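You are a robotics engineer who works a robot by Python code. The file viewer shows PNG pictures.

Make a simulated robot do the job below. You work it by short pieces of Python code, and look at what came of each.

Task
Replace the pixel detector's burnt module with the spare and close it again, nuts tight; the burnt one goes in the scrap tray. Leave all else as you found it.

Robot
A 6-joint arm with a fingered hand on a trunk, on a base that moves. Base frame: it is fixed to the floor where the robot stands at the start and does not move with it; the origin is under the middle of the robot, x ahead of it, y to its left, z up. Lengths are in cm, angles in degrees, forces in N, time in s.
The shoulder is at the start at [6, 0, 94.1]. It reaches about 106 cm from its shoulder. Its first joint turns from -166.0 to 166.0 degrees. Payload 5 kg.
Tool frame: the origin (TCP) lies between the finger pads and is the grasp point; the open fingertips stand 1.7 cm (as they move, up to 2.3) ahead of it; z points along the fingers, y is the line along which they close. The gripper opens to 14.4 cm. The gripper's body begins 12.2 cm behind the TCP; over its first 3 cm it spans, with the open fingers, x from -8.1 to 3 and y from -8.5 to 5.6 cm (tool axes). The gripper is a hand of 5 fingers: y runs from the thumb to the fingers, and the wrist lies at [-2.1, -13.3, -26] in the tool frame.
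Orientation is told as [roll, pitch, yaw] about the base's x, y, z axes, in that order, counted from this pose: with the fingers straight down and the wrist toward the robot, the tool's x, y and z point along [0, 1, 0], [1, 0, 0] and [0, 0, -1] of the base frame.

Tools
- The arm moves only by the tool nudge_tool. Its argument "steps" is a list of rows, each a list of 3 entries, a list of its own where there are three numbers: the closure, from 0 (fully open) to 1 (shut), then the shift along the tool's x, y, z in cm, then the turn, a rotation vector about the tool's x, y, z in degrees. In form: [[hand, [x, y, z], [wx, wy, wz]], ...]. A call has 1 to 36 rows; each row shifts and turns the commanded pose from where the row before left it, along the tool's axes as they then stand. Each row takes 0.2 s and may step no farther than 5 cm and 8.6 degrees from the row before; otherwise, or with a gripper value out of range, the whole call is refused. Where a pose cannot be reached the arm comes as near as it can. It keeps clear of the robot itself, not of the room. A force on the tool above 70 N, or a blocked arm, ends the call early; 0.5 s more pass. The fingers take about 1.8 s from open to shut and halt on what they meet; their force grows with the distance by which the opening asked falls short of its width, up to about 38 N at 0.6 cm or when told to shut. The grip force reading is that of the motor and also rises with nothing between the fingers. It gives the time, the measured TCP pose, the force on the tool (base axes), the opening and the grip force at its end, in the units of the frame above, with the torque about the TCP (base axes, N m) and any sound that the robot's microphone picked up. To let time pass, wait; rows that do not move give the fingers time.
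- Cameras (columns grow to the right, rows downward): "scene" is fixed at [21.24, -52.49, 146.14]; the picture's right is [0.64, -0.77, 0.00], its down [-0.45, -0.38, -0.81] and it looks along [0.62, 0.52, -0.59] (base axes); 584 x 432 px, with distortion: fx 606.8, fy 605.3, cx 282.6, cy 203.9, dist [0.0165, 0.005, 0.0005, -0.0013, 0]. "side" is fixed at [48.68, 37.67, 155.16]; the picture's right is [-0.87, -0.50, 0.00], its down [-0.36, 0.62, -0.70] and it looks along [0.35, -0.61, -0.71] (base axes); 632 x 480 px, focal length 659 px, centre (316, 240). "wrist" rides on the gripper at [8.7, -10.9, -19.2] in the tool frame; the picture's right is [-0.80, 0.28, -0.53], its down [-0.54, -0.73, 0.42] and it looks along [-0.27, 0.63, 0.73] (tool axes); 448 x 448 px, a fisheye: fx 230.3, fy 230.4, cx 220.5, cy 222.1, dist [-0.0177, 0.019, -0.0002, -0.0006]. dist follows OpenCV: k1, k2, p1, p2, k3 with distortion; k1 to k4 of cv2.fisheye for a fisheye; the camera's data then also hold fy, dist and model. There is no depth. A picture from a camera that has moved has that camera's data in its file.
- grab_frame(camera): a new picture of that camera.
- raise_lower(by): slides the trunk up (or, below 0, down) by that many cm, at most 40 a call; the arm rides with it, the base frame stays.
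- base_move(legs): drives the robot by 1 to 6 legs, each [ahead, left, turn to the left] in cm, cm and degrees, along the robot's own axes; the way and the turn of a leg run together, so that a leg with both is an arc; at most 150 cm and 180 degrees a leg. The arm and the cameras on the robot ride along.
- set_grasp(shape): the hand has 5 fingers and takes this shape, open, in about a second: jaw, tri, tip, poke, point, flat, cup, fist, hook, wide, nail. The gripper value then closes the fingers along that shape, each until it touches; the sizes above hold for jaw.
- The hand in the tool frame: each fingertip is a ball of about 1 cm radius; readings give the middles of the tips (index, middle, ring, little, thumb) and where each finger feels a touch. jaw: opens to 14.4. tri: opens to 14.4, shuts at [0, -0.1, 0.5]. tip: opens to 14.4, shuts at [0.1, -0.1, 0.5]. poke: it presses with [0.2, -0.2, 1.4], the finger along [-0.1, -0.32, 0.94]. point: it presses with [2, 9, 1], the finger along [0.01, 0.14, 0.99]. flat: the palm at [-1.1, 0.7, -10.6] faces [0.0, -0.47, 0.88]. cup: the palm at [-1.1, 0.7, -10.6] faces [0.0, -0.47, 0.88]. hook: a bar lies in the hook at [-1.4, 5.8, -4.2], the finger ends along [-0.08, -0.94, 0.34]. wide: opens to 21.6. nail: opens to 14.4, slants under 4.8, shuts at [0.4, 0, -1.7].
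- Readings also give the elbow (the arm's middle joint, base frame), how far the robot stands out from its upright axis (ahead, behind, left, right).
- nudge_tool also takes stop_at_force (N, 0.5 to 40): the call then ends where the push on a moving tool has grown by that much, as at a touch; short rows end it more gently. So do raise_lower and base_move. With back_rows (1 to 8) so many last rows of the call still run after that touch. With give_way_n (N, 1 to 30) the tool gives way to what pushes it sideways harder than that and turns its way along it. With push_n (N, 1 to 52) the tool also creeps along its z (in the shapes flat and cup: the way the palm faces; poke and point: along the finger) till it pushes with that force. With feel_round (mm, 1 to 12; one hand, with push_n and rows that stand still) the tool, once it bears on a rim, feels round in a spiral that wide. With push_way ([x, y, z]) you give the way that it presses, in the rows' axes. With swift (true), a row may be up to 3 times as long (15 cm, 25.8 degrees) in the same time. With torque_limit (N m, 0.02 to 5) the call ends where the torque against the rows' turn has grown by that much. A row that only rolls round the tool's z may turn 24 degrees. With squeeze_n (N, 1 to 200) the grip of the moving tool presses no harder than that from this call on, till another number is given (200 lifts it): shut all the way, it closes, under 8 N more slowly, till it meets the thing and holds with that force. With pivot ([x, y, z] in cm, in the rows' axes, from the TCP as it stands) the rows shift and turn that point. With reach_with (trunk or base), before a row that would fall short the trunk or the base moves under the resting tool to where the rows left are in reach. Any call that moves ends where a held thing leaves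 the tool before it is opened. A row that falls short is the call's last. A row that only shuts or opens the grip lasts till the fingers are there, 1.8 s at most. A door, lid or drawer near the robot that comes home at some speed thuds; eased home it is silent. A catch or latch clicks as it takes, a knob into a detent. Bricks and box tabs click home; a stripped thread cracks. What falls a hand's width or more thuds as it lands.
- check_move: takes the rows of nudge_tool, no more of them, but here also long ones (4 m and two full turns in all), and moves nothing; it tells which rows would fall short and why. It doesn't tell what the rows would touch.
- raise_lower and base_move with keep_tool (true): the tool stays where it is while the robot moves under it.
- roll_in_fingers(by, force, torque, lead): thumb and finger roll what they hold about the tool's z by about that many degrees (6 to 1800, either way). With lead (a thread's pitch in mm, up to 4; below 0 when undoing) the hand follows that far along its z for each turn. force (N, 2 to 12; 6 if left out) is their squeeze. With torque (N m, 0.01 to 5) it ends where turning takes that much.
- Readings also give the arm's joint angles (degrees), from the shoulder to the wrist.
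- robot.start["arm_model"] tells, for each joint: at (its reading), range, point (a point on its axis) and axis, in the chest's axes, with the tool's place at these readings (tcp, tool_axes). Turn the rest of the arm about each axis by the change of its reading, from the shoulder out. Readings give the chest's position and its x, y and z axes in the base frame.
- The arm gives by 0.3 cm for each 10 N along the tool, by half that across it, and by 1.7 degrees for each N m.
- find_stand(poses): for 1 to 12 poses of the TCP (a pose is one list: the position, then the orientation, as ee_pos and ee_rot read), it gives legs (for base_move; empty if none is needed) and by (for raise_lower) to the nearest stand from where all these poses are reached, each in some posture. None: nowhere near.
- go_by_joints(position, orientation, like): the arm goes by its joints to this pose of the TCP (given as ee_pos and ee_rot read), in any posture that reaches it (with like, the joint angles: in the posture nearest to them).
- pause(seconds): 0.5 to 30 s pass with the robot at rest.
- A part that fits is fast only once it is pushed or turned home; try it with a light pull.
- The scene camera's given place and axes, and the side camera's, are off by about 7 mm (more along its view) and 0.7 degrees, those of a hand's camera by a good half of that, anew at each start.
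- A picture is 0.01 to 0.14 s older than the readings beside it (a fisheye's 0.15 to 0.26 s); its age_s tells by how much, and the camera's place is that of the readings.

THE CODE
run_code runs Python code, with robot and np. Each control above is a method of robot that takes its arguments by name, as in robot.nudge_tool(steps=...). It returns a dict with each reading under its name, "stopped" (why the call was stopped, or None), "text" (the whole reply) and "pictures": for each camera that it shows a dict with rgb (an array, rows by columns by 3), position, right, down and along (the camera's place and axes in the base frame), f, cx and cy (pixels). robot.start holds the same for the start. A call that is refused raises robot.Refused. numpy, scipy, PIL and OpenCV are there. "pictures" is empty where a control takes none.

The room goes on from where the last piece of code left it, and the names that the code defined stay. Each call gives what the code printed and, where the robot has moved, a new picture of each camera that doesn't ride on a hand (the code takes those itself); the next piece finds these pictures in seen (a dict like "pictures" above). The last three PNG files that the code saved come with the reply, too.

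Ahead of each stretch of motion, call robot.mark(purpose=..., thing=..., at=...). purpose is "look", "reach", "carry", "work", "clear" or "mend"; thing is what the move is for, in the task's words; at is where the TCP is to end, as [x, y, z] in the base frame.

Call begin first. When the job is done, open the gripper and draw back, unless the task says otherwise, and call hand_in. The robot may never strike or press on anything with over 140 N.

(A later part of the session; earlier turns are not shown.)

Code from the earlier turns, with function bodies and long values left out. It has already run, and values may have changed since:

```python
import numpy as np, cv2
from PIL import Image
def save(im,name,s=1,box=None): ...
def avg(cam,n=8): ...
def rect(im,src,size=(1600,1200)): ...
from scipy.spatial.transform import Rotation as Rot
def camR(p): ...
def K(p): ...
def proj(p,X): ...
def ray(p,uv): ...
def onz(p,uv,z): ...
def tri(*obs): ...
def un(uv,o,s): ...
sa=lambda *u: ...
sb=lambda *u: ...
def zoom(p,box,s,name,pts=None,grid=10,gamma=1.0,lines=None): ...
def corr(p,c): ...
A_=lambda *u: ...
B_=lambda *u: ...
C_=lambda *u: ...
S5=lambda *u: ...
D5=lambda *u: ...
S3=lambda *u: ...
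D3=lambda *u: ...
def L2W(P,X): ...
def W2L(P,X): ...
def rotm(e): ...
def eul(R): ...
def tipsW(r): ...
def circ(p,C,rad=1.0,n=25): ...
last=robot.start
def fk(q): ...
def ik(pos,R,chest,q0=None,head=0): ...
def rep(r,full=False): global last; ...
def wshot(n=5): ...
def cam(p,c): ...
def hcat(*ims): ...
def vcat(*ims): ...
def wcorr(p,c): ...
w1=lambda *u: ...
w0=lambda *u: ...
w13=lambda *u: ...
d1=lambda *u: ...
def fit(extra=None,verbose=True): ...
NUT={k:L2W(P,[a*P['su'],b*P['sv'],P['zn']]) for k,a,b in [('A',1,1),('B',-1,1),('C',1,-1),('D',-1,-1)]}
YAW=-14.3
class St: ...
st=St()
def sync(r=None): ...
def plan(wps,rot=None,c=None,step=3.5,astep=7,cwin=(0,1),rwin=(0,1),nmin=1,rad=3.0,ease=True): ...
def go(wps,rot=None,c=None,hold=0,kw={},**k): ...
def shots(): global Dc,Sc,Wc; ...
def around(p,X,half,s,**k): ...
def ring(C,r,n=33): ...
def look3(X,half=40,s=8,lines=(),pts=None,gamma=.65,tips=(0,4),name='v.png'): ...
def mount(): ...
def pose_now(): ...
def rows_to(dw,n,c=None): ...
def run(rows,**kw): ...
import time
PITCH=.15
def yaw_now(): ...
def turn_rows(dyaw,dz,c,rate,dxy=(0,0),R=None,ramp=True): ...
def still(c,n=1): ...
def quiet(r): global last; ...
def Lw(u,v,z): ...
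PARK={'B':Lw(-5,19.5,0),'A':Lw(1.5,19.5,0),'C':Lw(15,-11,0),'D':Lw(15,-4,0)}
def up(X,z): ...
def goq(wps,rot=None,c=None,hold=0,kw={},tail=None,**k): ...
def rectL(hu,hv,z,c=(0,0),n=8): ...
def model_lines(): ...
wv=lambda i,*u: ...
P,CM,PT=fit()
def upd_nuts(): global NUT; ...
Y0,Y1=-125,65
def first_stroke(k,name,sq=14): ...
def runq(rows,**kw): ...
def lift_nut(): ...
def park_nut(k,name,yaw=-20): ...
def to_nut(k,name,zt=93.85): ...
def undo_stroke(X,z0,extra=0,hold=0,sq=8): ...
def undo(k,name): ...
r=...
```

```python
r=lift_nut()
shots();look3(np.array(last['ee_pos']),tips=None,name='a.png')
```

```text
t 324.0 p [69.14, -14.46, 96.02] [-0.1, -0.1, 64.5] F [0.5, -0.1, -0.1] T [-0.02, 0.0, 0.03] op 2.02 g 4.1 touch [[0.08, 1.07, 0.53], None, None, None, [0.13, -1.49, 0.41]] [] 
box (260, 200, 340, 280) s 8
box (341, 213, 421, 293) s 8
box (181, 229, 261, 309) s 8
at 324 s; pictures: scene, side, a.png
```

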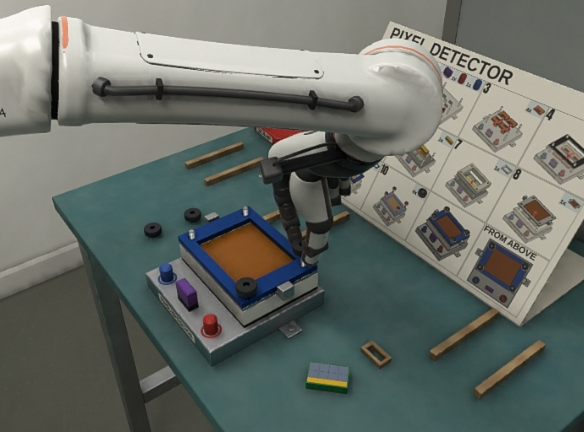

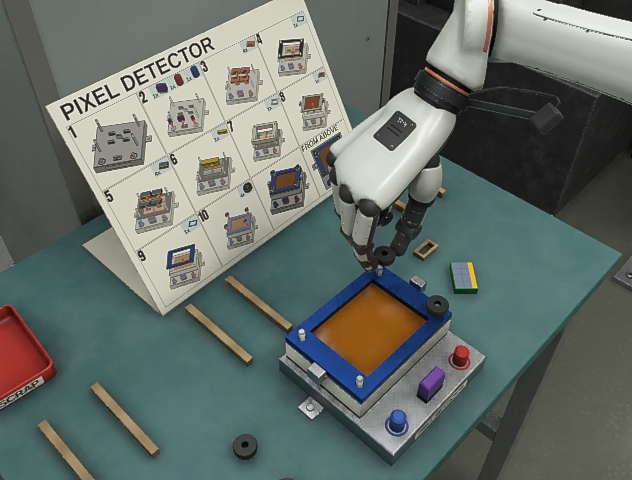

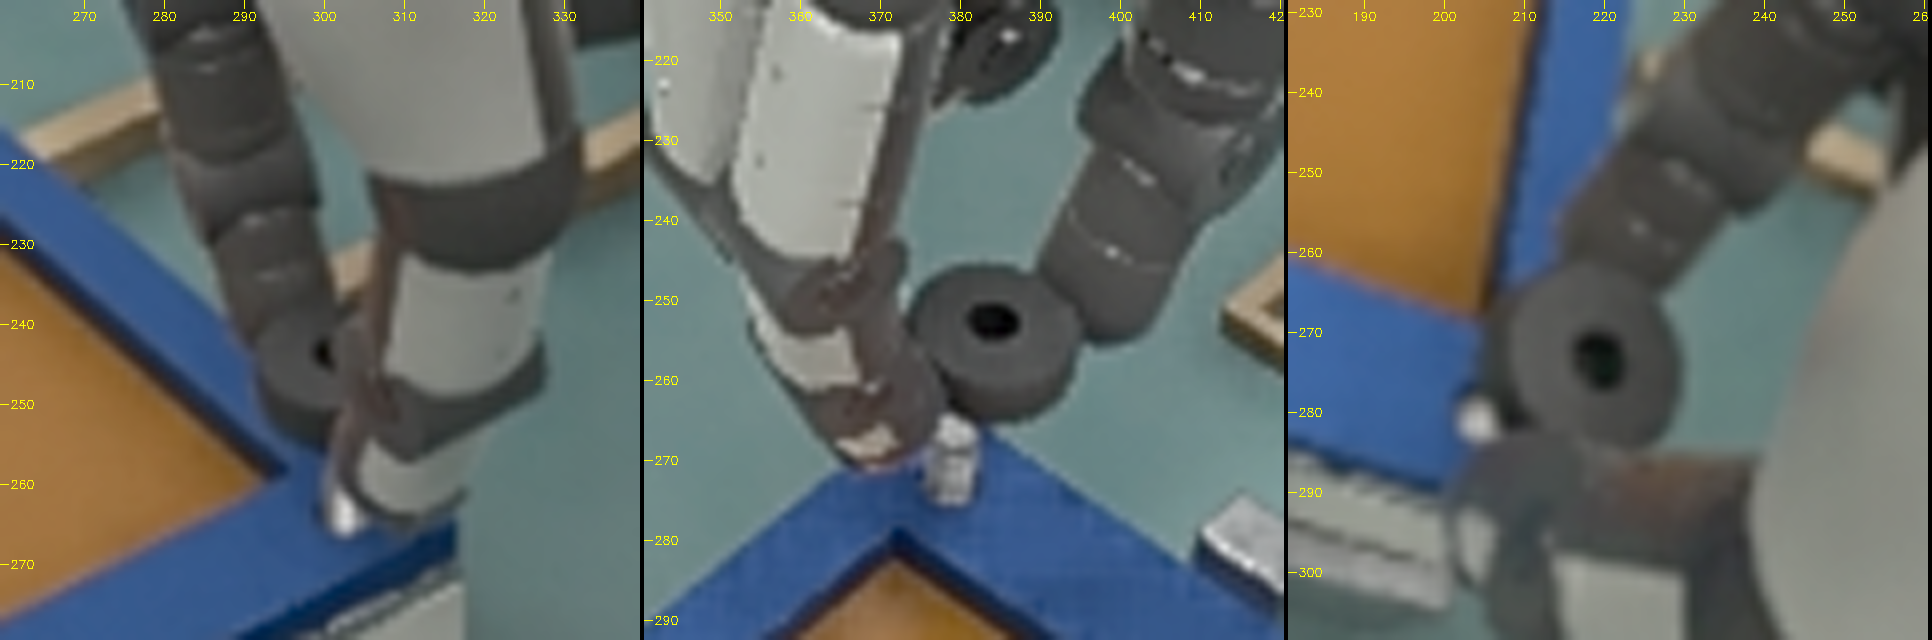

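```python
def meas():
    time.sleep(.4);a=[pose_now() for i in range(3)]
    return np.mean([x[0] for x in a],0),np.mean([x[1] for x in a],0)
def resync():
    p,e=meas();st.p=p;st.R=rotm(e);return p
def park_nut(k,name,yaw=-20):
    X=PARK[k];resync()
    robot.mark(purpose='carry',thing=name,at=[float(v) for v in up(X,86.9)])
    goq([up(st.p,98),up(X,98),up(X,87.7)],rot=[0,0,yaw],rwin=(.05,.8),step=3.5,astep=8)
    p=resync();print(p)
    return runq(rows_to([0,0,87.3-p[2]],2)+rows_to([0,0,-.7],7),stop_at_force=2.5)
def to_nut(k,name,zt=94.02):
    X=NUT[k]
    robot.mark(purpose='clear',thing='the nut on the bench',at=[float(v) for v in up(st.p,90)])
    runq(still(.72),squeeze_n=8);resync()
    robot.mark(purpose='reach',thing=name,at=[float(v) for v in up(X,zt)])
    goq([up(st.p,98),up(X,98),up(X,95.0)],rot=[0,0,Y0],rwin=(.2,.9),step=3.5,astep=8.3)
    p,e=meas();print(p,e);d=up(X,zt)-p
    r=runq(rows_to(d*.75,3)+rows_to(d*.25,2),stop_at_force=4);print(meas());return r
park_nut('C','far right nut')
shots();look3(np.array(last['ee_pos']),tips=None,name='a.png')
r=to_nut('D','near right nut')
shots();look3(NUT['D'],lines=[ring(NUT['D'],1.3)])
```

```text
t 328.3 p [78.38, -21.26, 87.66] [0.1, -0.1, -20.0] F [0.2, 0.1, -0.3] T [0.0, 0.02, -0.02] op 2.06 g 3.2 touch [[0.09, 1.15, 0.61], None, None, None, [0.14, -1.48, 0.4]] [] 
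[ 78.39 -21.31  87.55]
t 330.3 p [78.53, -21.24, 86.86] [0.1, -0.1, -20.0] F [0.2, 0.4, 1.2] T [-0.02, -0.05, -0.02] op 2.07 g 3.8 touch [[0.14, 1.29, 0.94], None, None, None, [0.12, -1.44, 0.32]] [] 
box (339, 236, 419, 316) s 8
box (298, 203, 378, 283) s 8
box (181, 231, 261, 311) s 8
t 331.8 p [78.51, -21.24, 86.84] [0.1, -0.1, -20.0] F [-0.08, -0.15, 0.84] T [-0.01, -0.01, 0.02] op 4.18 g 0.5 touch [[0.4, 3.61, 1.8], None, None, None, None] [] 
t 337.1 p [60.64, -12.71, 94.87] [0.1, -0.2, -124.7] F [-0.3, 0.1, 0.6] T [0.01, -0.04, -0.01] op 4.02 g 0.1 touch None [] 
[ 60.51 -12.55  94.82] [   0.35   -0.22 -124.67]
t 338.5 p [60.67, -12.85, 93.96] [0.1, -0.2, -124.7] F [0.2, -0.1, 0.1] T [-0.03, 0.03, 0.01] op 4.02 g 0.1 touch None [] 
(array([ 60.74, -12.66,  94.03]), array([   0.38,   -0.29, -124.72]))
box (206, 244, 286, 324) s 8
box (397, 263, 477, 343) s 8
box (180, 233, 260, 313) s 8
at 339 s; pictures: scene, side, a.png, v.png
```

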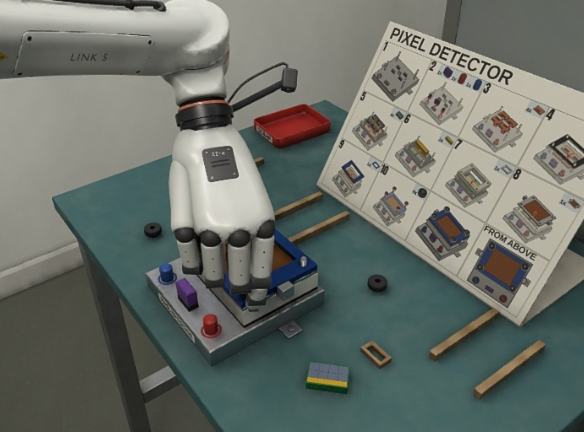

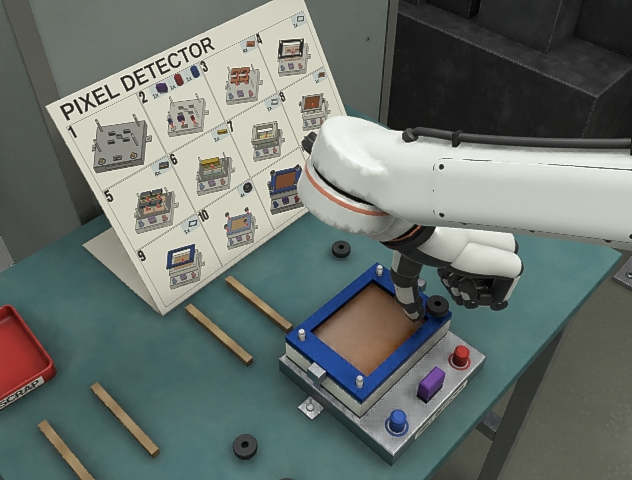

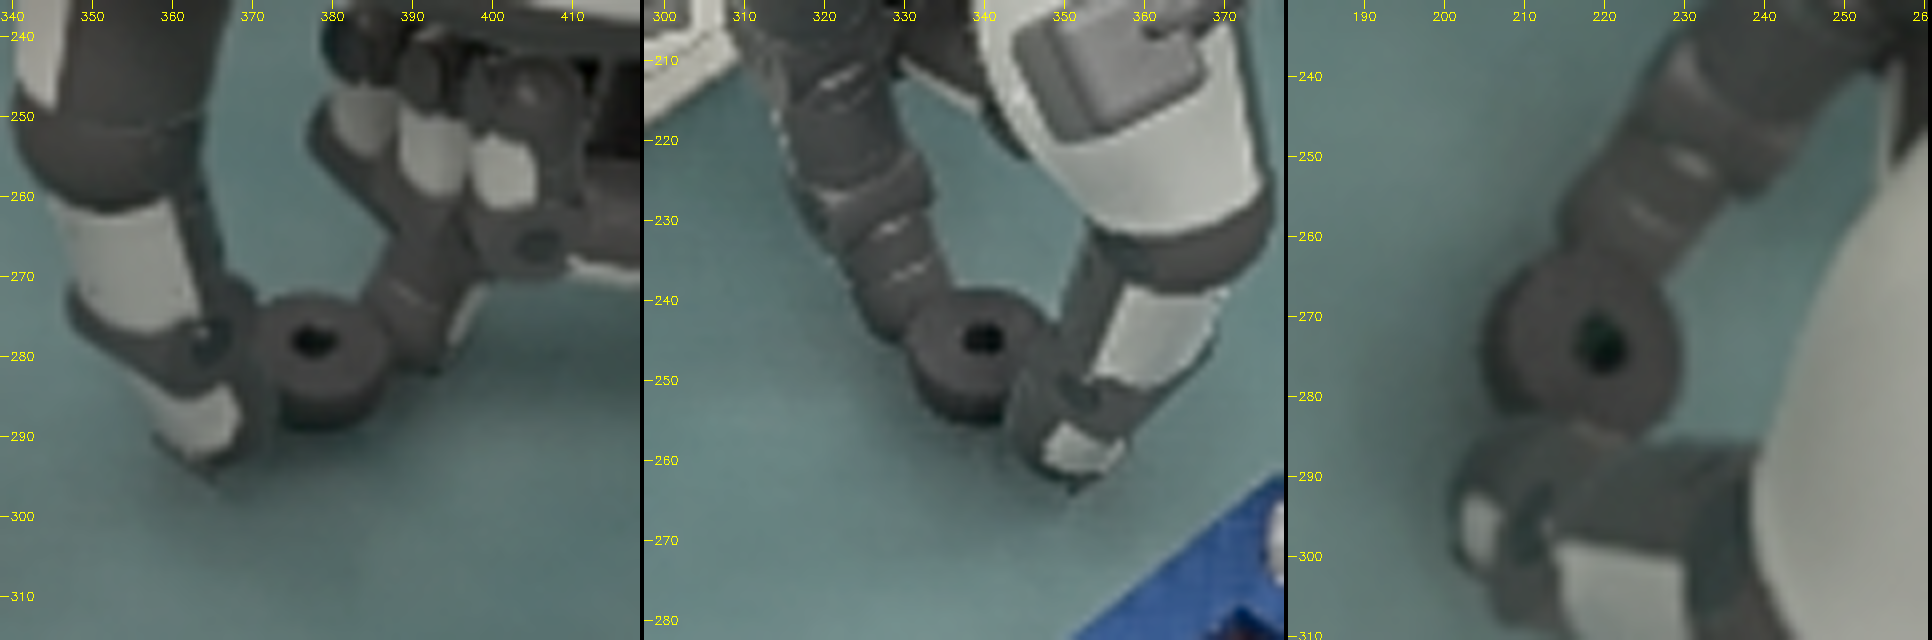

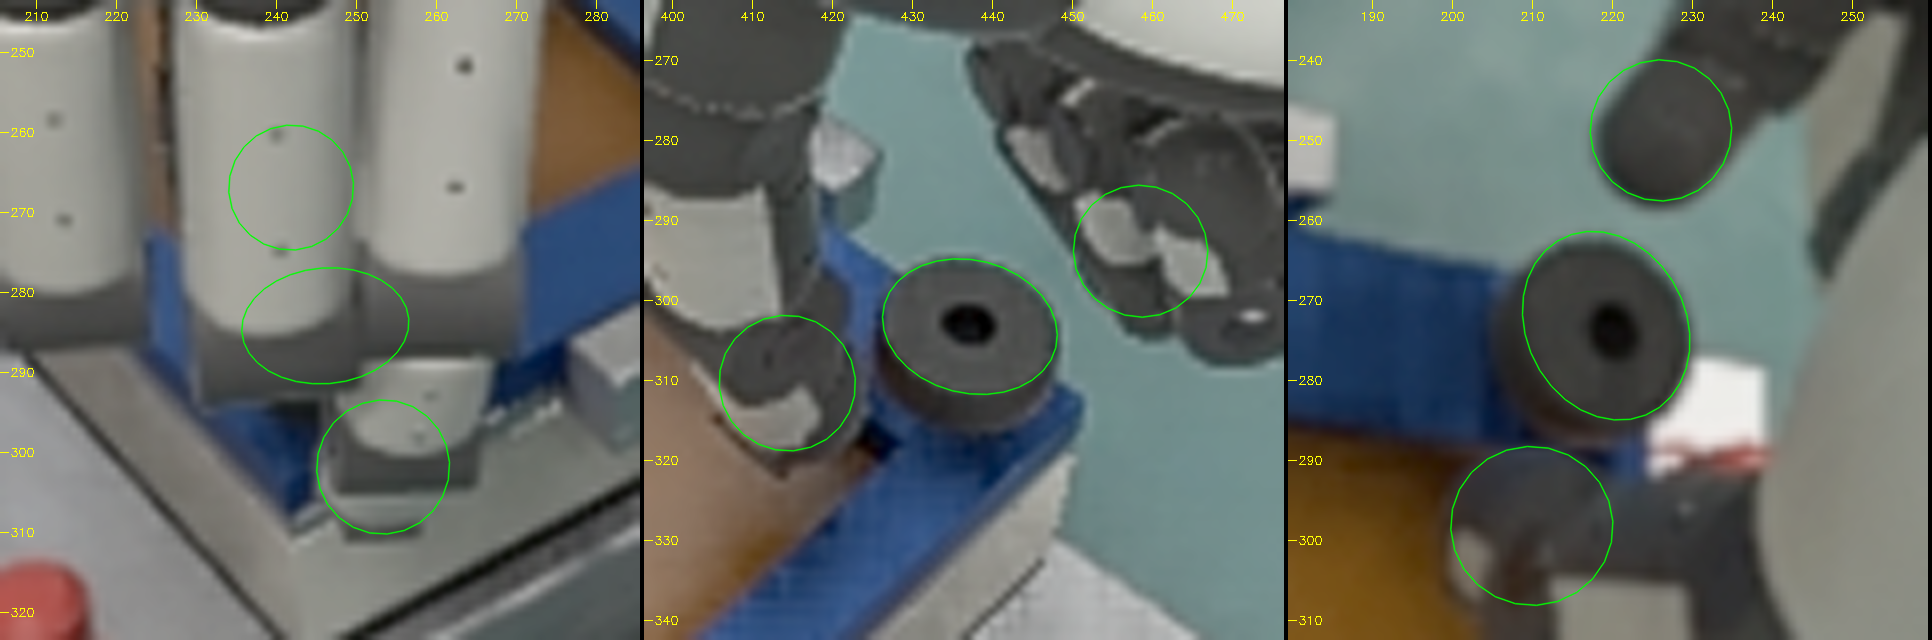

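```python
def first_stroke(k,name,sq=14):
    X=NUT[k]
    robot.mark(purpose='work',thing=name,at=[float(v) for v in up(X,94.6)])
    dy=Y1-yaw_now()
    a,R=turn_rows(20,0,1,7,ramp=False);b,R=turn_rows(dy-20,PITCH*dy/360*.5,1,13,R=R)
    runq(still(1),squeeze_n=sq)
    return runq(a+b,squeeze_n=sq,stop_at_force=18)
def undo_stroke(X,z0,extra=0,hold=0,sq=8):
    p,e=meas();d=up(X,z0)-p;d[:2]=np.clip(d[:2]*.3,-.05,.05);d[2]=np.clip(d[2],-.15,.15)
    a,R=turn_rows(Y0-yaw_now(),d[2],.73,23,dxy=d[:2]);rows=still(.73)+a
    dy=Y1-Y0
    b,R=turn_rows(dy,PITCH*dy/360+extra,1,14,R=R)
    return runq(rows+still(1)+b+still(1,hold),squeeze_n=sq,stop_at_force=18)
r=first_stroke('D','near right nut')
for i in range(1,3):
    if r['stopped']: break
    r=undo_stroke(NUT['D'],max(94.03,93.7+.079*i))
shots();look3(NUT['D'],lines=[ring(NUT['D'],1.3),ring(NUT['D']+[0,0,.6],1.3)],tips=None)
```

```text
t 340.0 p [60.65, -12.85, 93.94] [0.1, -0.2, -124.7] F [-0.17, 0.22, 0.28] T [-0.02, 0.01, -0.02] op 1.89 g 14.6 touch [[0.09, 1.11, 0.61], None, None, None, [0.05, -1.39, 0.57]] [] 
t 344.4 p [60.53, -12.48, 94.14] [-0.2, -0.1, 65.3] F [-1.7, 6.7, 3.2] T [0.12, 0.02, -0.03] op 1.89 g 14.5 touch [[0.13, 1.3, 0.64], None, None, None, [-0.04, -1.3, 0.48]] [] 
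t 353.1 p [60.13, -13.42, 93.93] [-2.0, -0.1, -30.6] F [-4.8, -8.4, 0.3] T [-0.11, -0.01, -0.07] op 1.65 g 8.1 touch [[0.28, 1.62, 1.16], None, None, None, [0.27, -1.13, 0.32]] [] stopped in row 21: the force on the tool changed by as much as was ask
box (206, 244, 286, 324) s 8
box (397, 263, 477, 343) s 8
box (172, 230, 252, 310) s 8
at 353 s; pictures: scene, side, v.png
```

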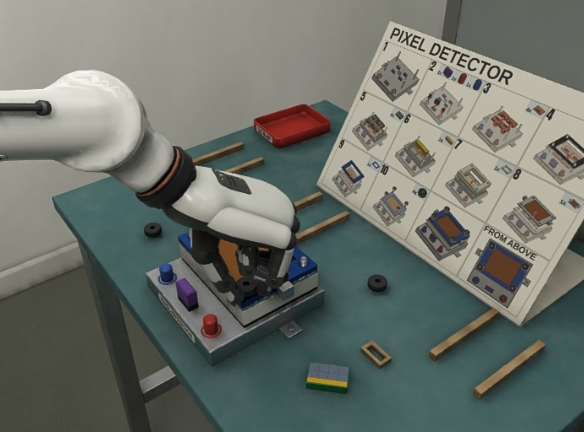

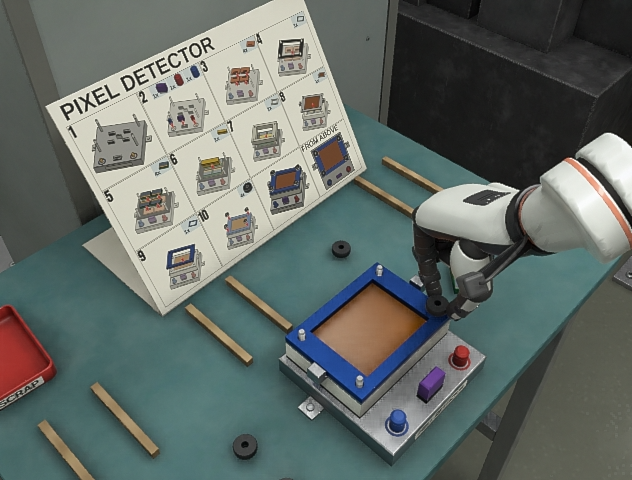

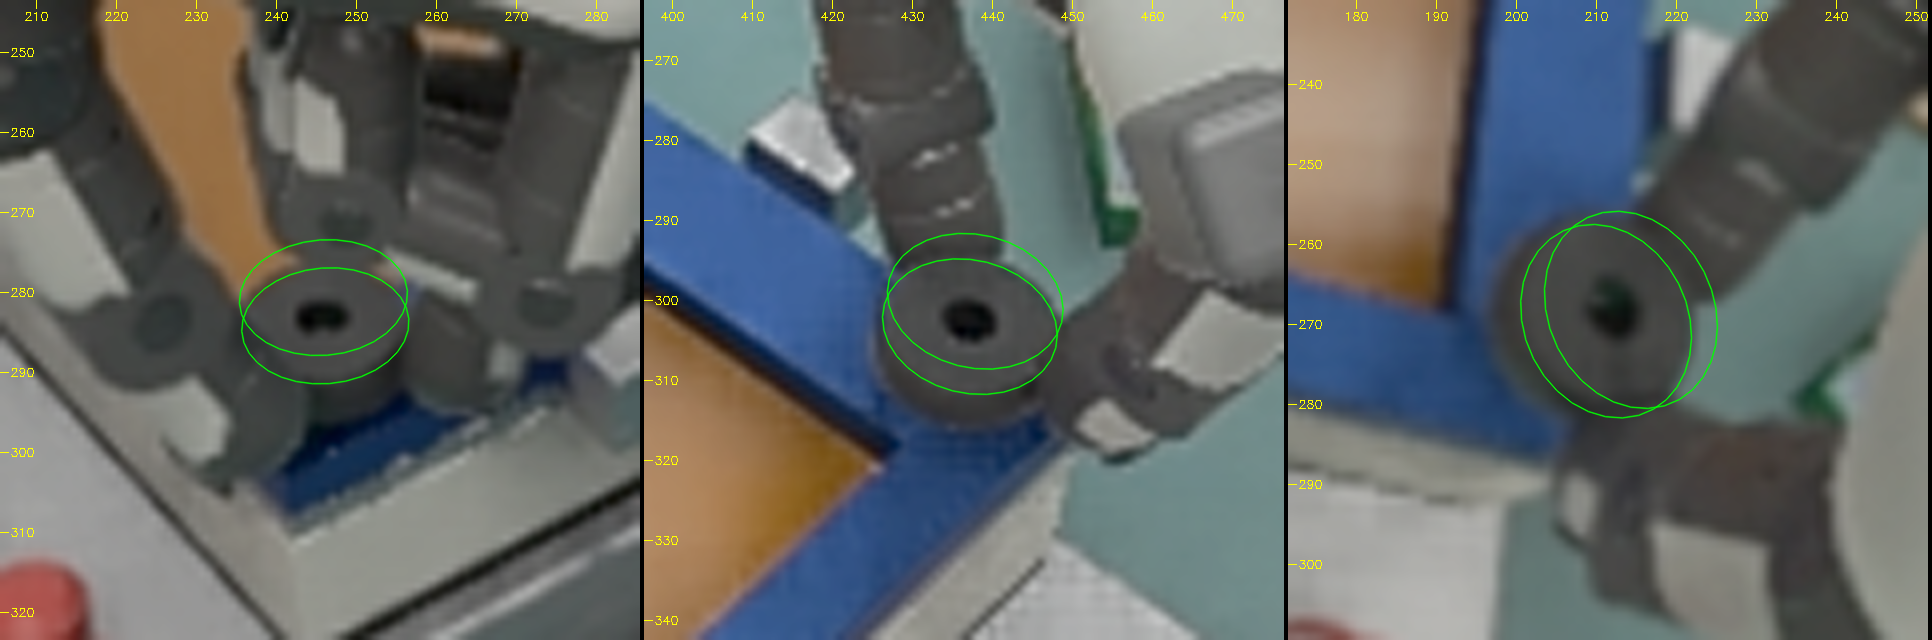

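```python
robot.mark(purpose='mend',thing='near right nut',at=[float(v) for v in up(NUT['D'],94.2)])
runq(still(.77),squeeze_n=8);p=resync();print(p)
goq([up(p,94.25),up(NUT['D'],94.22)],rot=[0,0,-35],nmin=3,rad=.1)
print(meas())
robot.mark(purpose='work',thing='near right nut',at=[float(v) for v in up(NUT['D'],94.6)])
for i in range(2):
    r=undo_stroke(NUT['D'],94.18)
    if r['stopped']: break
shots();look3(NUT['D'],lines=[ring(NUT['D'],1.3),ring(NUT['D']+[0,0,.6],1.3)],tips=None)
```

```text
t 356.4 p [60.29, -13.53, 93.99] [-1.6, 0.3, -30.5] F [-0.44, -0.3, 0.31] T [-0.01, 0.02, 0.02] op 3.54 g 0.0 touch None [] 
[ 60.09 -13.55  93.8 ]
t 357.4 p [60.96, -12.49, 94.27] [0.0, 0.1, -35.1] F [0.0, -1.0, -0.6] T [-0.01, 0.03, 0.02] op 3.54 g 0.0 touch None [] 
(array([ 60.68, -12.44,  94.36]), array([  0.25,   0.15, -35.2 ]))
t 363.8 p [60.63, -12.49, 94.36] [-0.2, 0.3, 64.8] F [-7.4, 0.0, 0.6] T [-0.06, 0.05, -0.04] op 2.21 g 8.3 touch [[0.2, 1.29, 0.62], None, None, None, [0.16, -1.4, 0.6]] [] 
t 373.4 p [60.66, -12.53, 94.35] [-0.6, 0.3, 64.9] F [-3.5, 3.2, 2.1] T [0.06, 0.03, -0.05] op 2.01 g 8.2 touch [[0.12, 1.32, 0.67], None, None, None, [0.23, -1.28, 0.5]] [] 
box (206, 244, 286, 324) s 8
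box (397, 263, 477, 343) s 8
box (175, 233, 255, 313) s 8
at 373 s; pictures: scene, side, v.png
```

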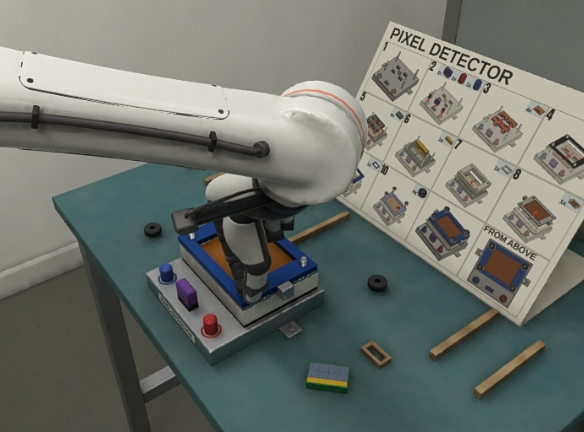

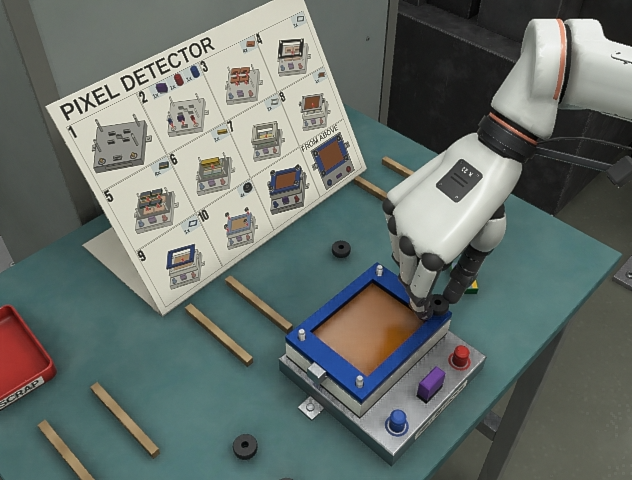

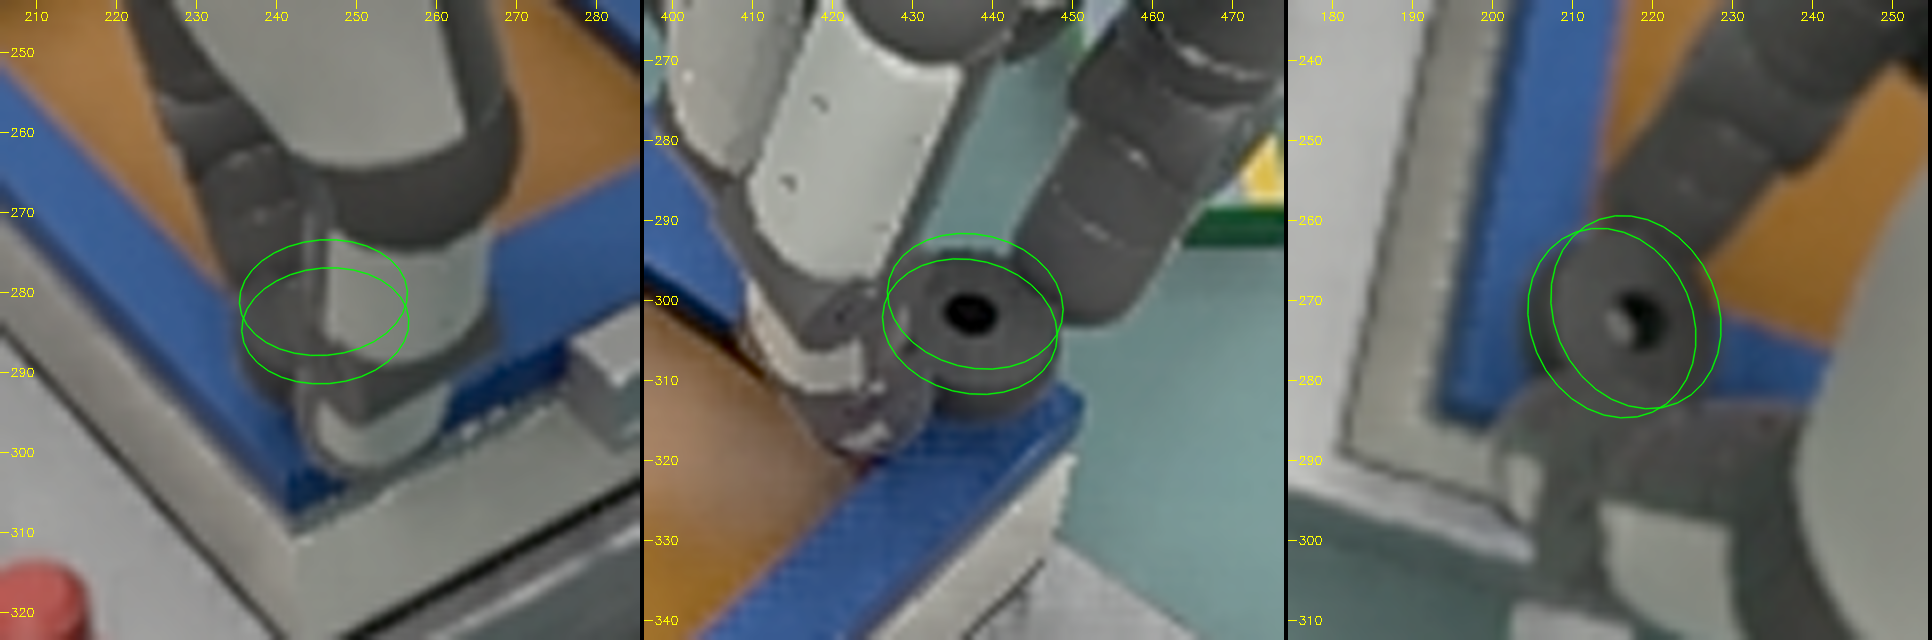

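```python
Y0,Y1=-135,76
for i in range(4):
    r=undo_stroke(NUT['D'],[94.15,94.15,94.15,94.2][i],extra=.08 if i==3 else 0,hold=2 if i==3 else 0)
    if r['stopped']: break
if not r['stopped']: r=lift_nut()
shots();look3(NUT['D']+[0,0,1],lines=[ring(NUT['D'],1.3)],tips=None)
```

```text
t 383.2 p [60.61, -12.57, 94.28] [-0.7, 0.0, 75.9] F [-4.0, -1.4, 1.0] T [0.02, 0.06, -0.02] op 2.37 g 7.8 touch [[0.03, 1.35, 0.58], None, None, None, [0.14, -1.21, 0.34]] [] 
t 392.9 p [60.73, -12.55, 94.35] [-0.7, 0.0, 75.6] F [-4.0, -1.9, -0.7] T [0.02, 0.03, -0.03] op 2.26 g 7.5 touch [[0.19, 1.3, 0.49], None, None, None, [0.06, -1.29, 0.43]] [] 
t 402.8 p [60.66, -12.54, 94.36] [-0.5, 0.3, 75.7] F [-4.0, -0.4, -1.3] T [0.0, -0.02, 0.0] op 2.45 g 8.1 touch [[-0.04, 1.44, 0.47], None, None, None, [0.2, -1.38, 0.35]] [] 
t 412.2 p [60.78, -12.46, 94.6] [-0.3, -0.1, 75.8] F [-1.67, -1.63, 0.36] T [-0.01, 0.04, -0.02] op 2.57 g 8.5 touch [[0.02, 1.41, 0.54], None, None, None, [-0.08, -1.24, 0.4]] [] 
t 414.3 p [60.6, -12.54, 96.21] [-0.2, -0.1, 75.7] F [-0.4, -0.5, -0.8] T [0.03, 0.0, 0.03] op 2.45 g 8.3 touch [[0.12, 1.57, 0.51], None, None, None, [-0.07, -1.1, 0.43]] [] 
box (206, 238, 286, 318) s 8
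box (398, 258, 478, 338) s 8
box (171, 236, 251, 316) s 8
at 414 s; pictures: scene, side, v.png
```

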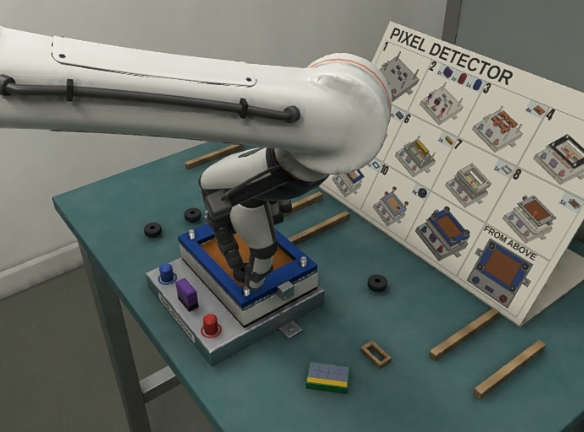

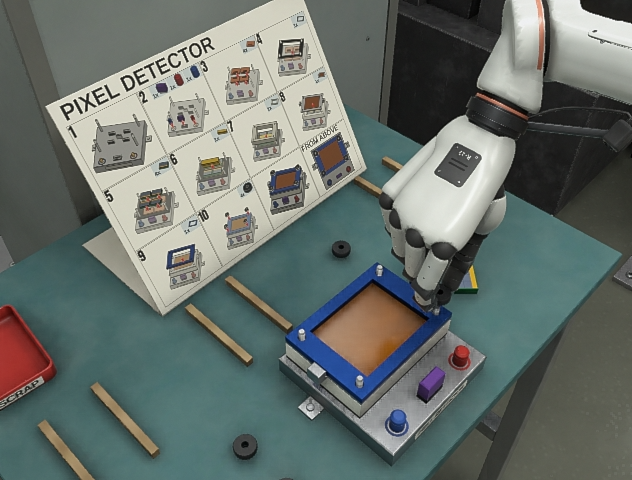

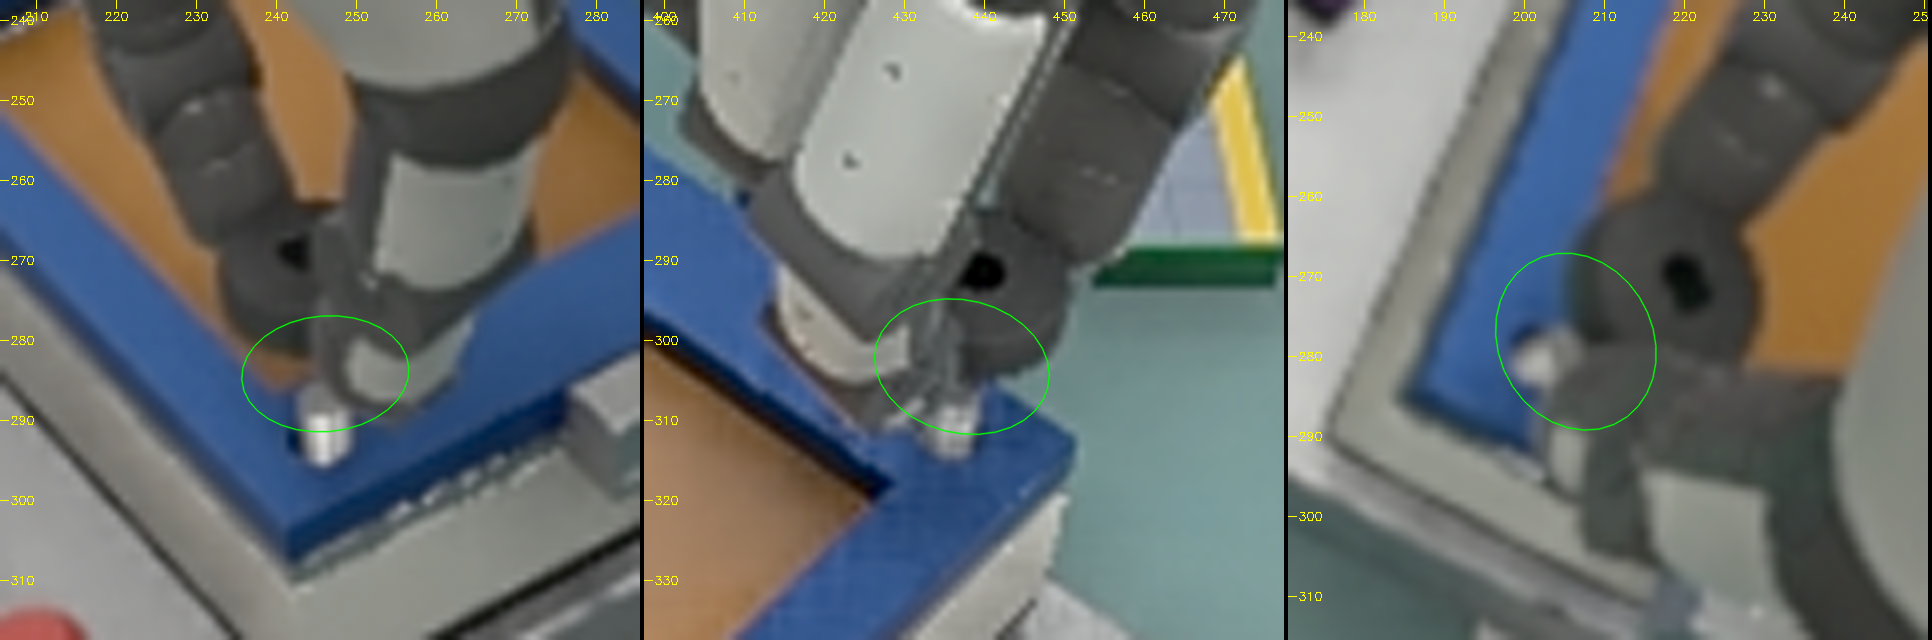

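```python
Y0,Y1=-125,65
park_nut('D','near right nut',yaw=YAW)
robot.mark(purpose='clear',thing='the nut on the bench',at=[float(v) for v in up(st.p,90)])
runq(still(.72),squeeze_n=8);resync()
C0=Lw(0,0,0)
robot.mark(purpose='reach',thing='the cover stack (blue frame, window, white spacer)',at=[float(v) for v in Lw(0,1.5,89.6)])
goq([up(st.p,98),Lw(0,1.5,98)],rot=[0,0,P['yaw']],c=.3,cwin=(.35,1))
rep(robot.set_grasp(shape='jaw'));st.c=0
shots()
save(Wc['rgb'],'w.png',3)
look3(Lw(0,0,92),half=100,s=4,lines=model_lines(),tips=(0,1,2,3,4))
```

```text
t 419.2 p [79.83, -14.36, 87.86] [-0.1, 0.0, -14.3] F [0.4, 0.7, -0.3] T [0.02, -0.02, -0.01] op 2.46 g 8.0 touch [[0.11, 1.46, 0.44], None, None, None, [-0.08, -1.14, 0.41]] [] 
[ 79.73 -14.38  87.76]
t 421.9 p [79.97, -14.48, 86.72] [-0.1, 0.0, -14.3] F [0.2, -1.4, -0.1] T [0.01, 0.07, 0.01] op 2.46 g 8.5 touch [[0.17, 1.49, 0.61], None, None, None, [-0.12, -1.06, 0.36]] [] stopped in row 9: the force on the tool changed by as much as was aske
t 423.4 p [79.99, -14.47, 86.74] [-0.1, 0.0, -14.2] F [-0.09, 0.03, 0.52] T [0.01, -0.01, 0.0] op 4.65 g 0.0 touch [[0.43, 3.8, 1.77], None, None, None, None] [] 
t 426.1 p [66.93, -5.26, 97.69] [-0.1, -0.1, -14.3] F [-0.2, 0.6, -0.6] T [0.05, 0.0, -0.01] op 10.06 g 0.1 touch None [] 
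clock: 427.0 | ee_pos: [66.94, -5.27, 97.68] | ee_rot: [0.0, 0.0, -14.3] | force: [0.2, -0.1, -0.3] | torque: [0.0, 0.02, 0.05] | opening: 13.59 | grip_force: 0.0 | shape: jaw | fingertips: [[0.79, 7.89, 0.52], [-1.6, 7.67, 0.6], [-4.02, 7.51, 0.1], [-6.22, 7.27, -2.28], [-0.02, -8.25, 0.3]]
box (146, 150, 346, 350) s 4
box (270, 224, 470, 424) s 4
box (107, 188, 307, 388) s 4
at 434 s; pictures: scene, side, w.png
```

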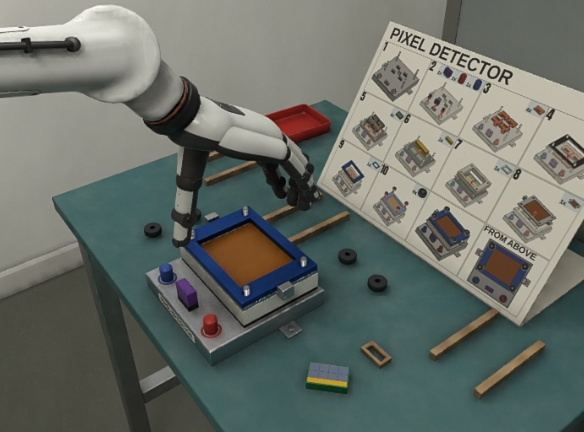

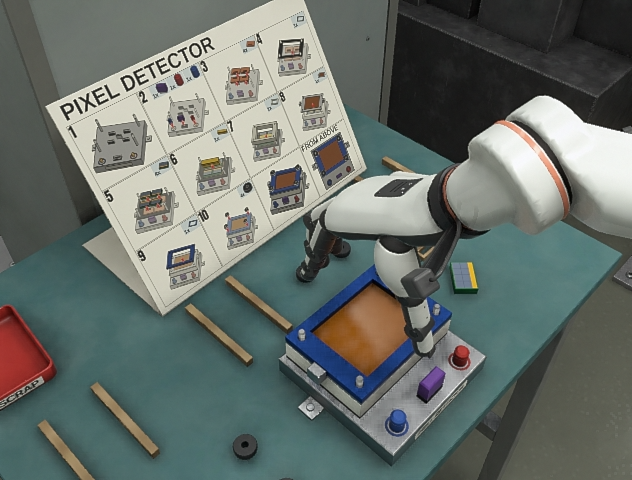

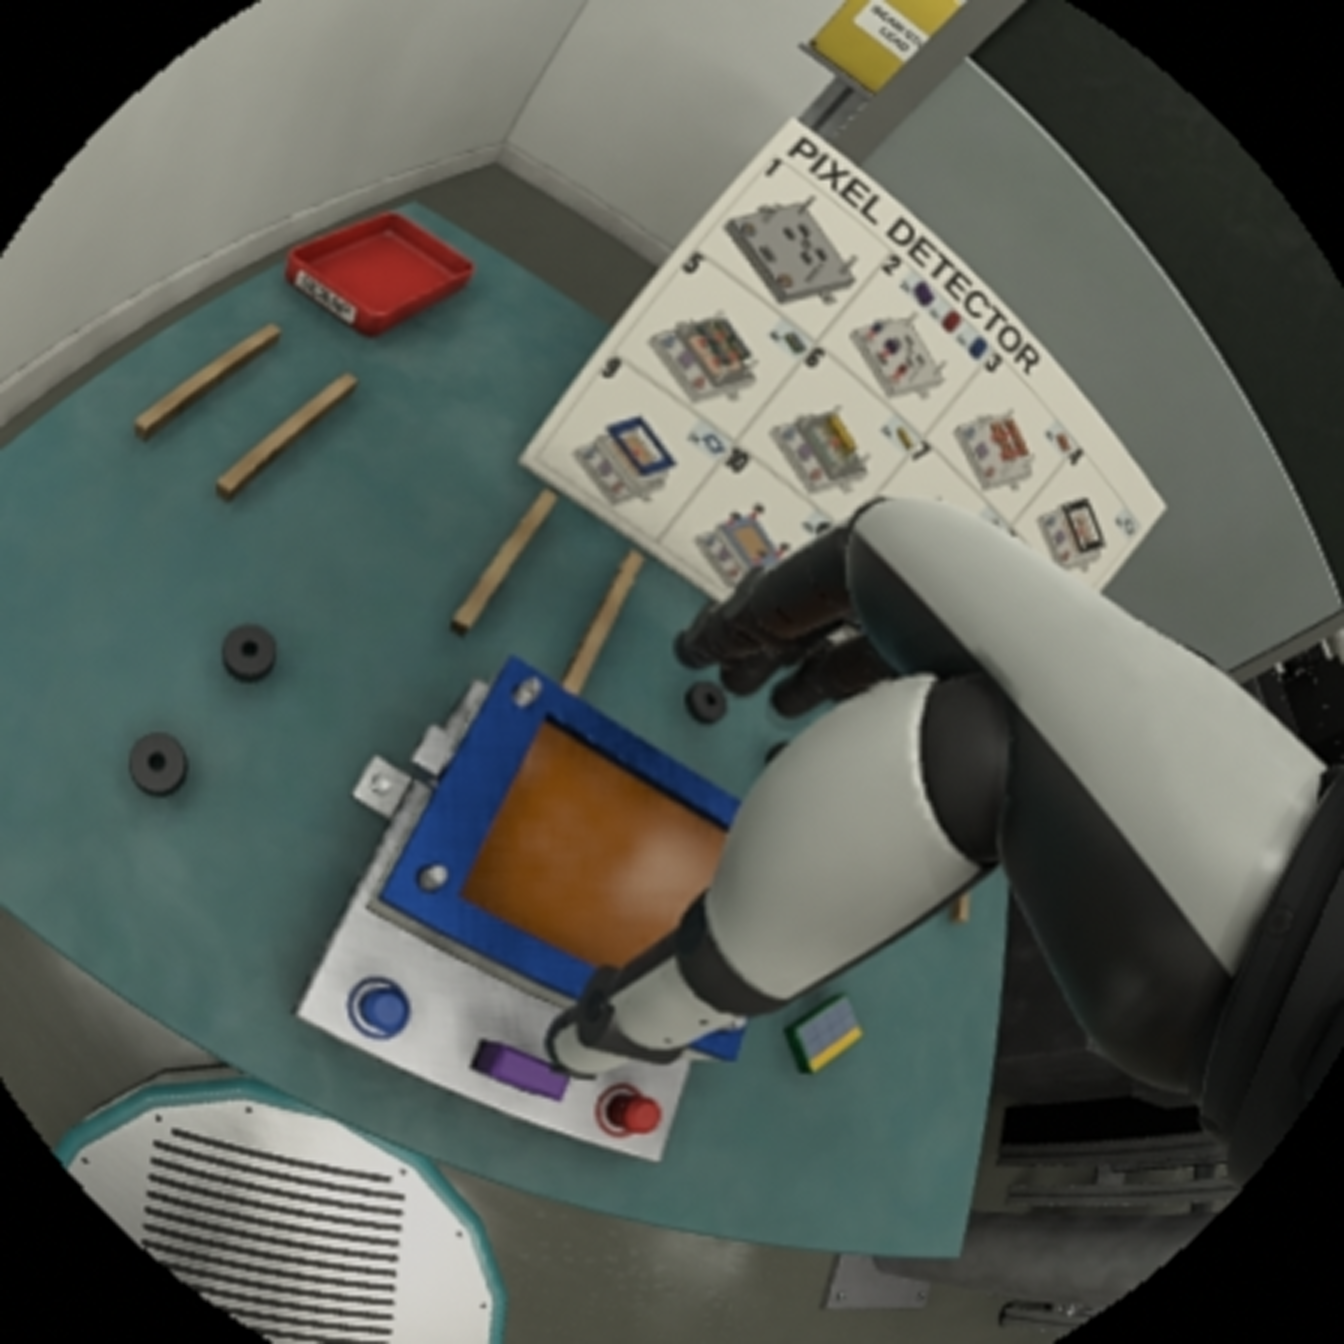

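```python
for a,b in [((248,490),(153,1225)),((308,558),(292,1090)),((261,575),(366,1147))]:
    X,e=tri((CM['S'],sa(*a)),(CM['D'],un(b,(400,230),8)));print(W2L(P,X),e)
print(W2L(P,PT['blue']),W2L(P,PT['red']))
print(W2L(P,tipsW(last)))
Image.fromarray(hcat(zoom(Sc,(160,130,340,260),6,None,gamma=.6),zoom(Dc,(285,190,375,300),7,None,gamma=.6))).save('a.png')
look3(Lw(0,0,92),half=90,s=4,lines=model_lines()[:2],tips=None,name='b.png')
```

```text
[-8.84  1.59 90.63] [0.02050349327467306, 0.020503493274686615]
[-8.86 -1.62 90.61] [0.005032023983018885, 0.005032023982998581]
[-10.2   -1.53  90.7 ] [0.030690732006545478, 0.030690732006560507]
[-9.48  6.01 89.75] [-9.46 -6.04 89.74]
[[ 7.73  2.47 97.16]
 [ 7.51  0.08 97.08]
 [ 7.34 -2.34 97.58]
 [ 7.1  -4.54 99.96]
 [-8.41  1.67 97.38]]
box (156, 160, 336, 340) s 4
box (280, 234, 460, 414) s 4
box (117, 198, 297, 378) s 4
at 434 s; pictures: a.png
```

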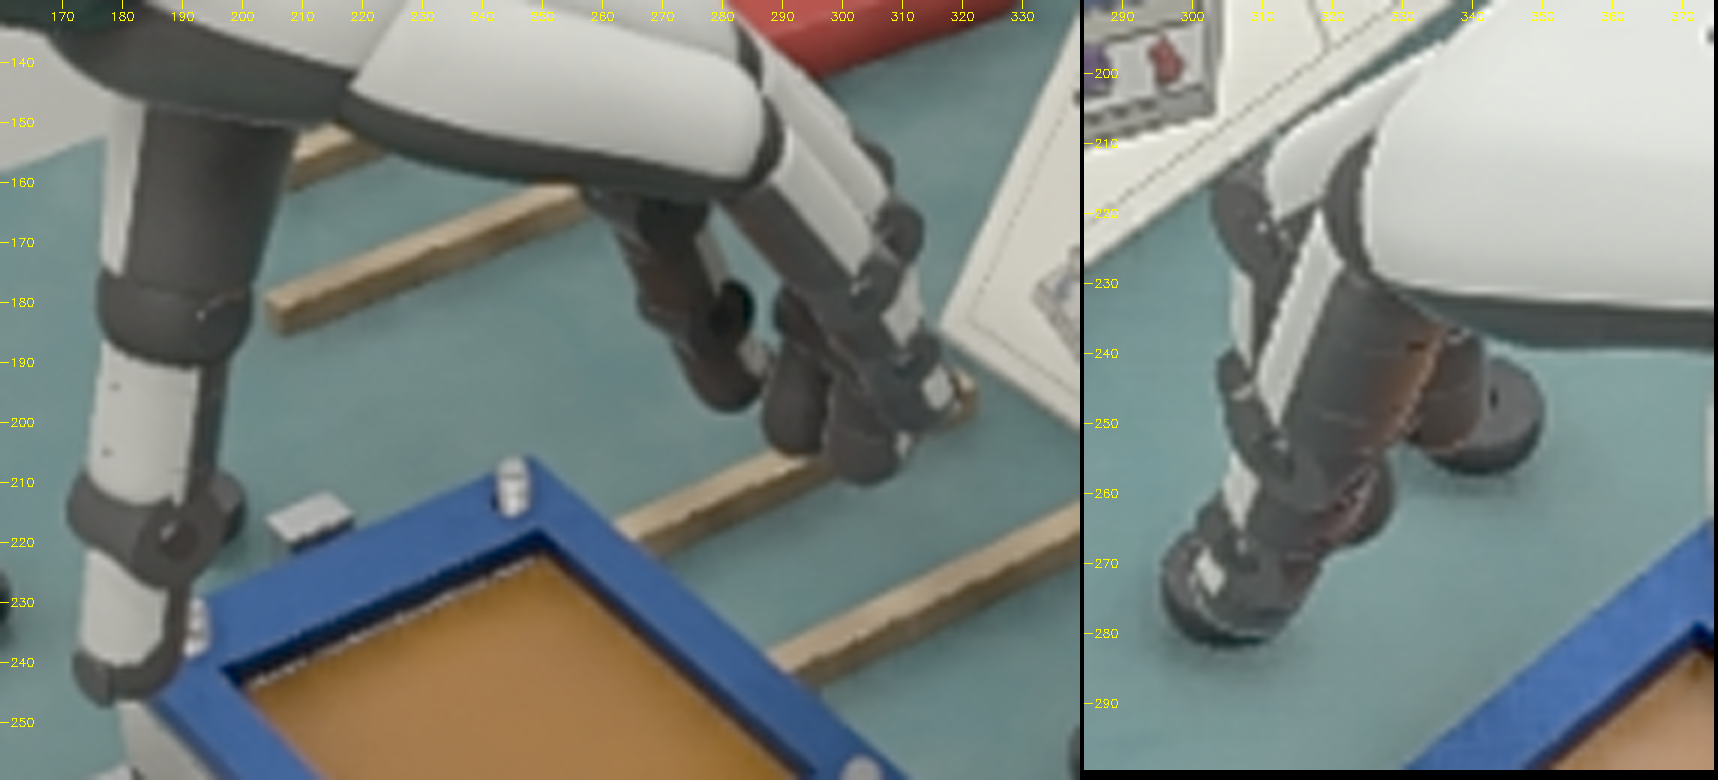

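```python
resync()
goq([Lw(.2,1.3,94.0)],rot=[0,0,P['yaw']],c=.095,cwin=(0,.4),nmin=5,hold=1)
p,e=meas();print(W2L(P,p),e);print(last['fingertips']);print(W2L(P,tipsW(last)))
shots()
look3(Lw(0,0,92),half=90,s=4,lines=model_lines()[:2],tips=(0,1,2,4),name='b.png')
```

```text
t 438.6 p [67.3, -5.65, 93.9] [-0.1, 0.0, -14.3] F [-0.8, -0.3, -0.5] T [-0.01, 0.02, 0.03] op 12.9 g 0.1 touch None [] 
[ 0.46  1.26 94.04] [  0.1    0.09 -14.34]
[[0.69, 7.47, 0.67], [-1.57, 7.53, 0.51], [-3.88, 7.53, -0.03], [-6.05, 7.33, -2.41], [-0.06, -7.74, 0.4]]
[[ 7.75  2.09 93.23]
 [ 7.81 -0.17 93.39]
 [ 7.81 -2.48 93.94]
 [ 7.61 -4.65 96.32]
 [-7.46  1.35 93.5 ]]
box (156, 160, 336, 340) s 4
box (280, 234, 460, 414) s 4
box (129, 195, 309, 375) s 4
at 439 s; pictures: scene, side
```

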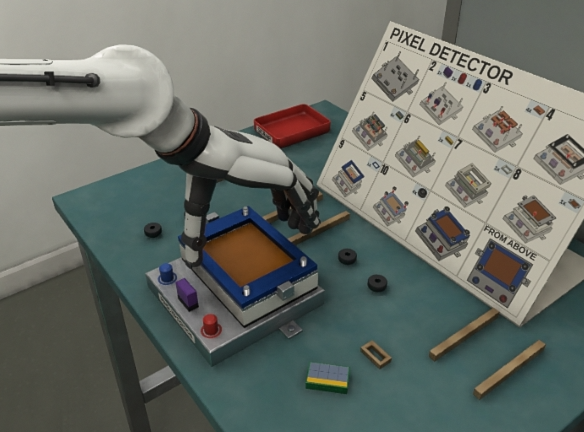

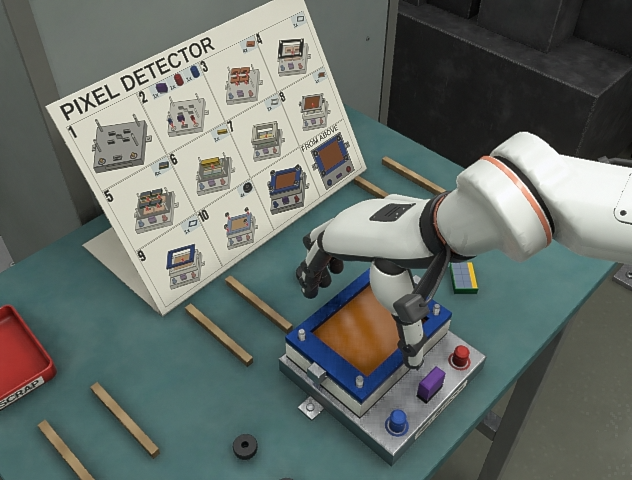

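```python
p=resync()
r=runq(rows_to(Lw(.25,1.3,90.8)-(p+np.array(last['ee_pos']))/2,8),stop_at_force=4)
p,e=meas();print(W2L(P,p),e);print(W2L(P,tipsW(last)))
shots()
Image.fromarray(hcat(zoom(Sc,(160,180,340,320),6,None,gamma=.6),zoom(Dc,(285,230,450,410),5,None,gamma=.6))).save('a.png')
zoom(Wc,(150,170,330,380),5,'b.png',gamma=.6)
```

```text
t 440.6 p [67.27, -5.71, 90.82] [-0.2, 0.0, -14.2] F [-0.1, -0.4, 0.3] T [0.02, -0.02, 0.01] op 12.9 g 0.0 touch None [] 
[ 0.22  1.39 90.83] [  0.1   -0.05 -14.2 ]
[[ 7.74  2.03 90.15]
 [ 7.8  -0.23 90.32]
 [ 7.8  -2.53 90.86]
 [ 7.6  -4.7  93.25]
 [-7.47  1.27 90.42]]
at 441 s; pictures: scene, side, a.png, b.png
```

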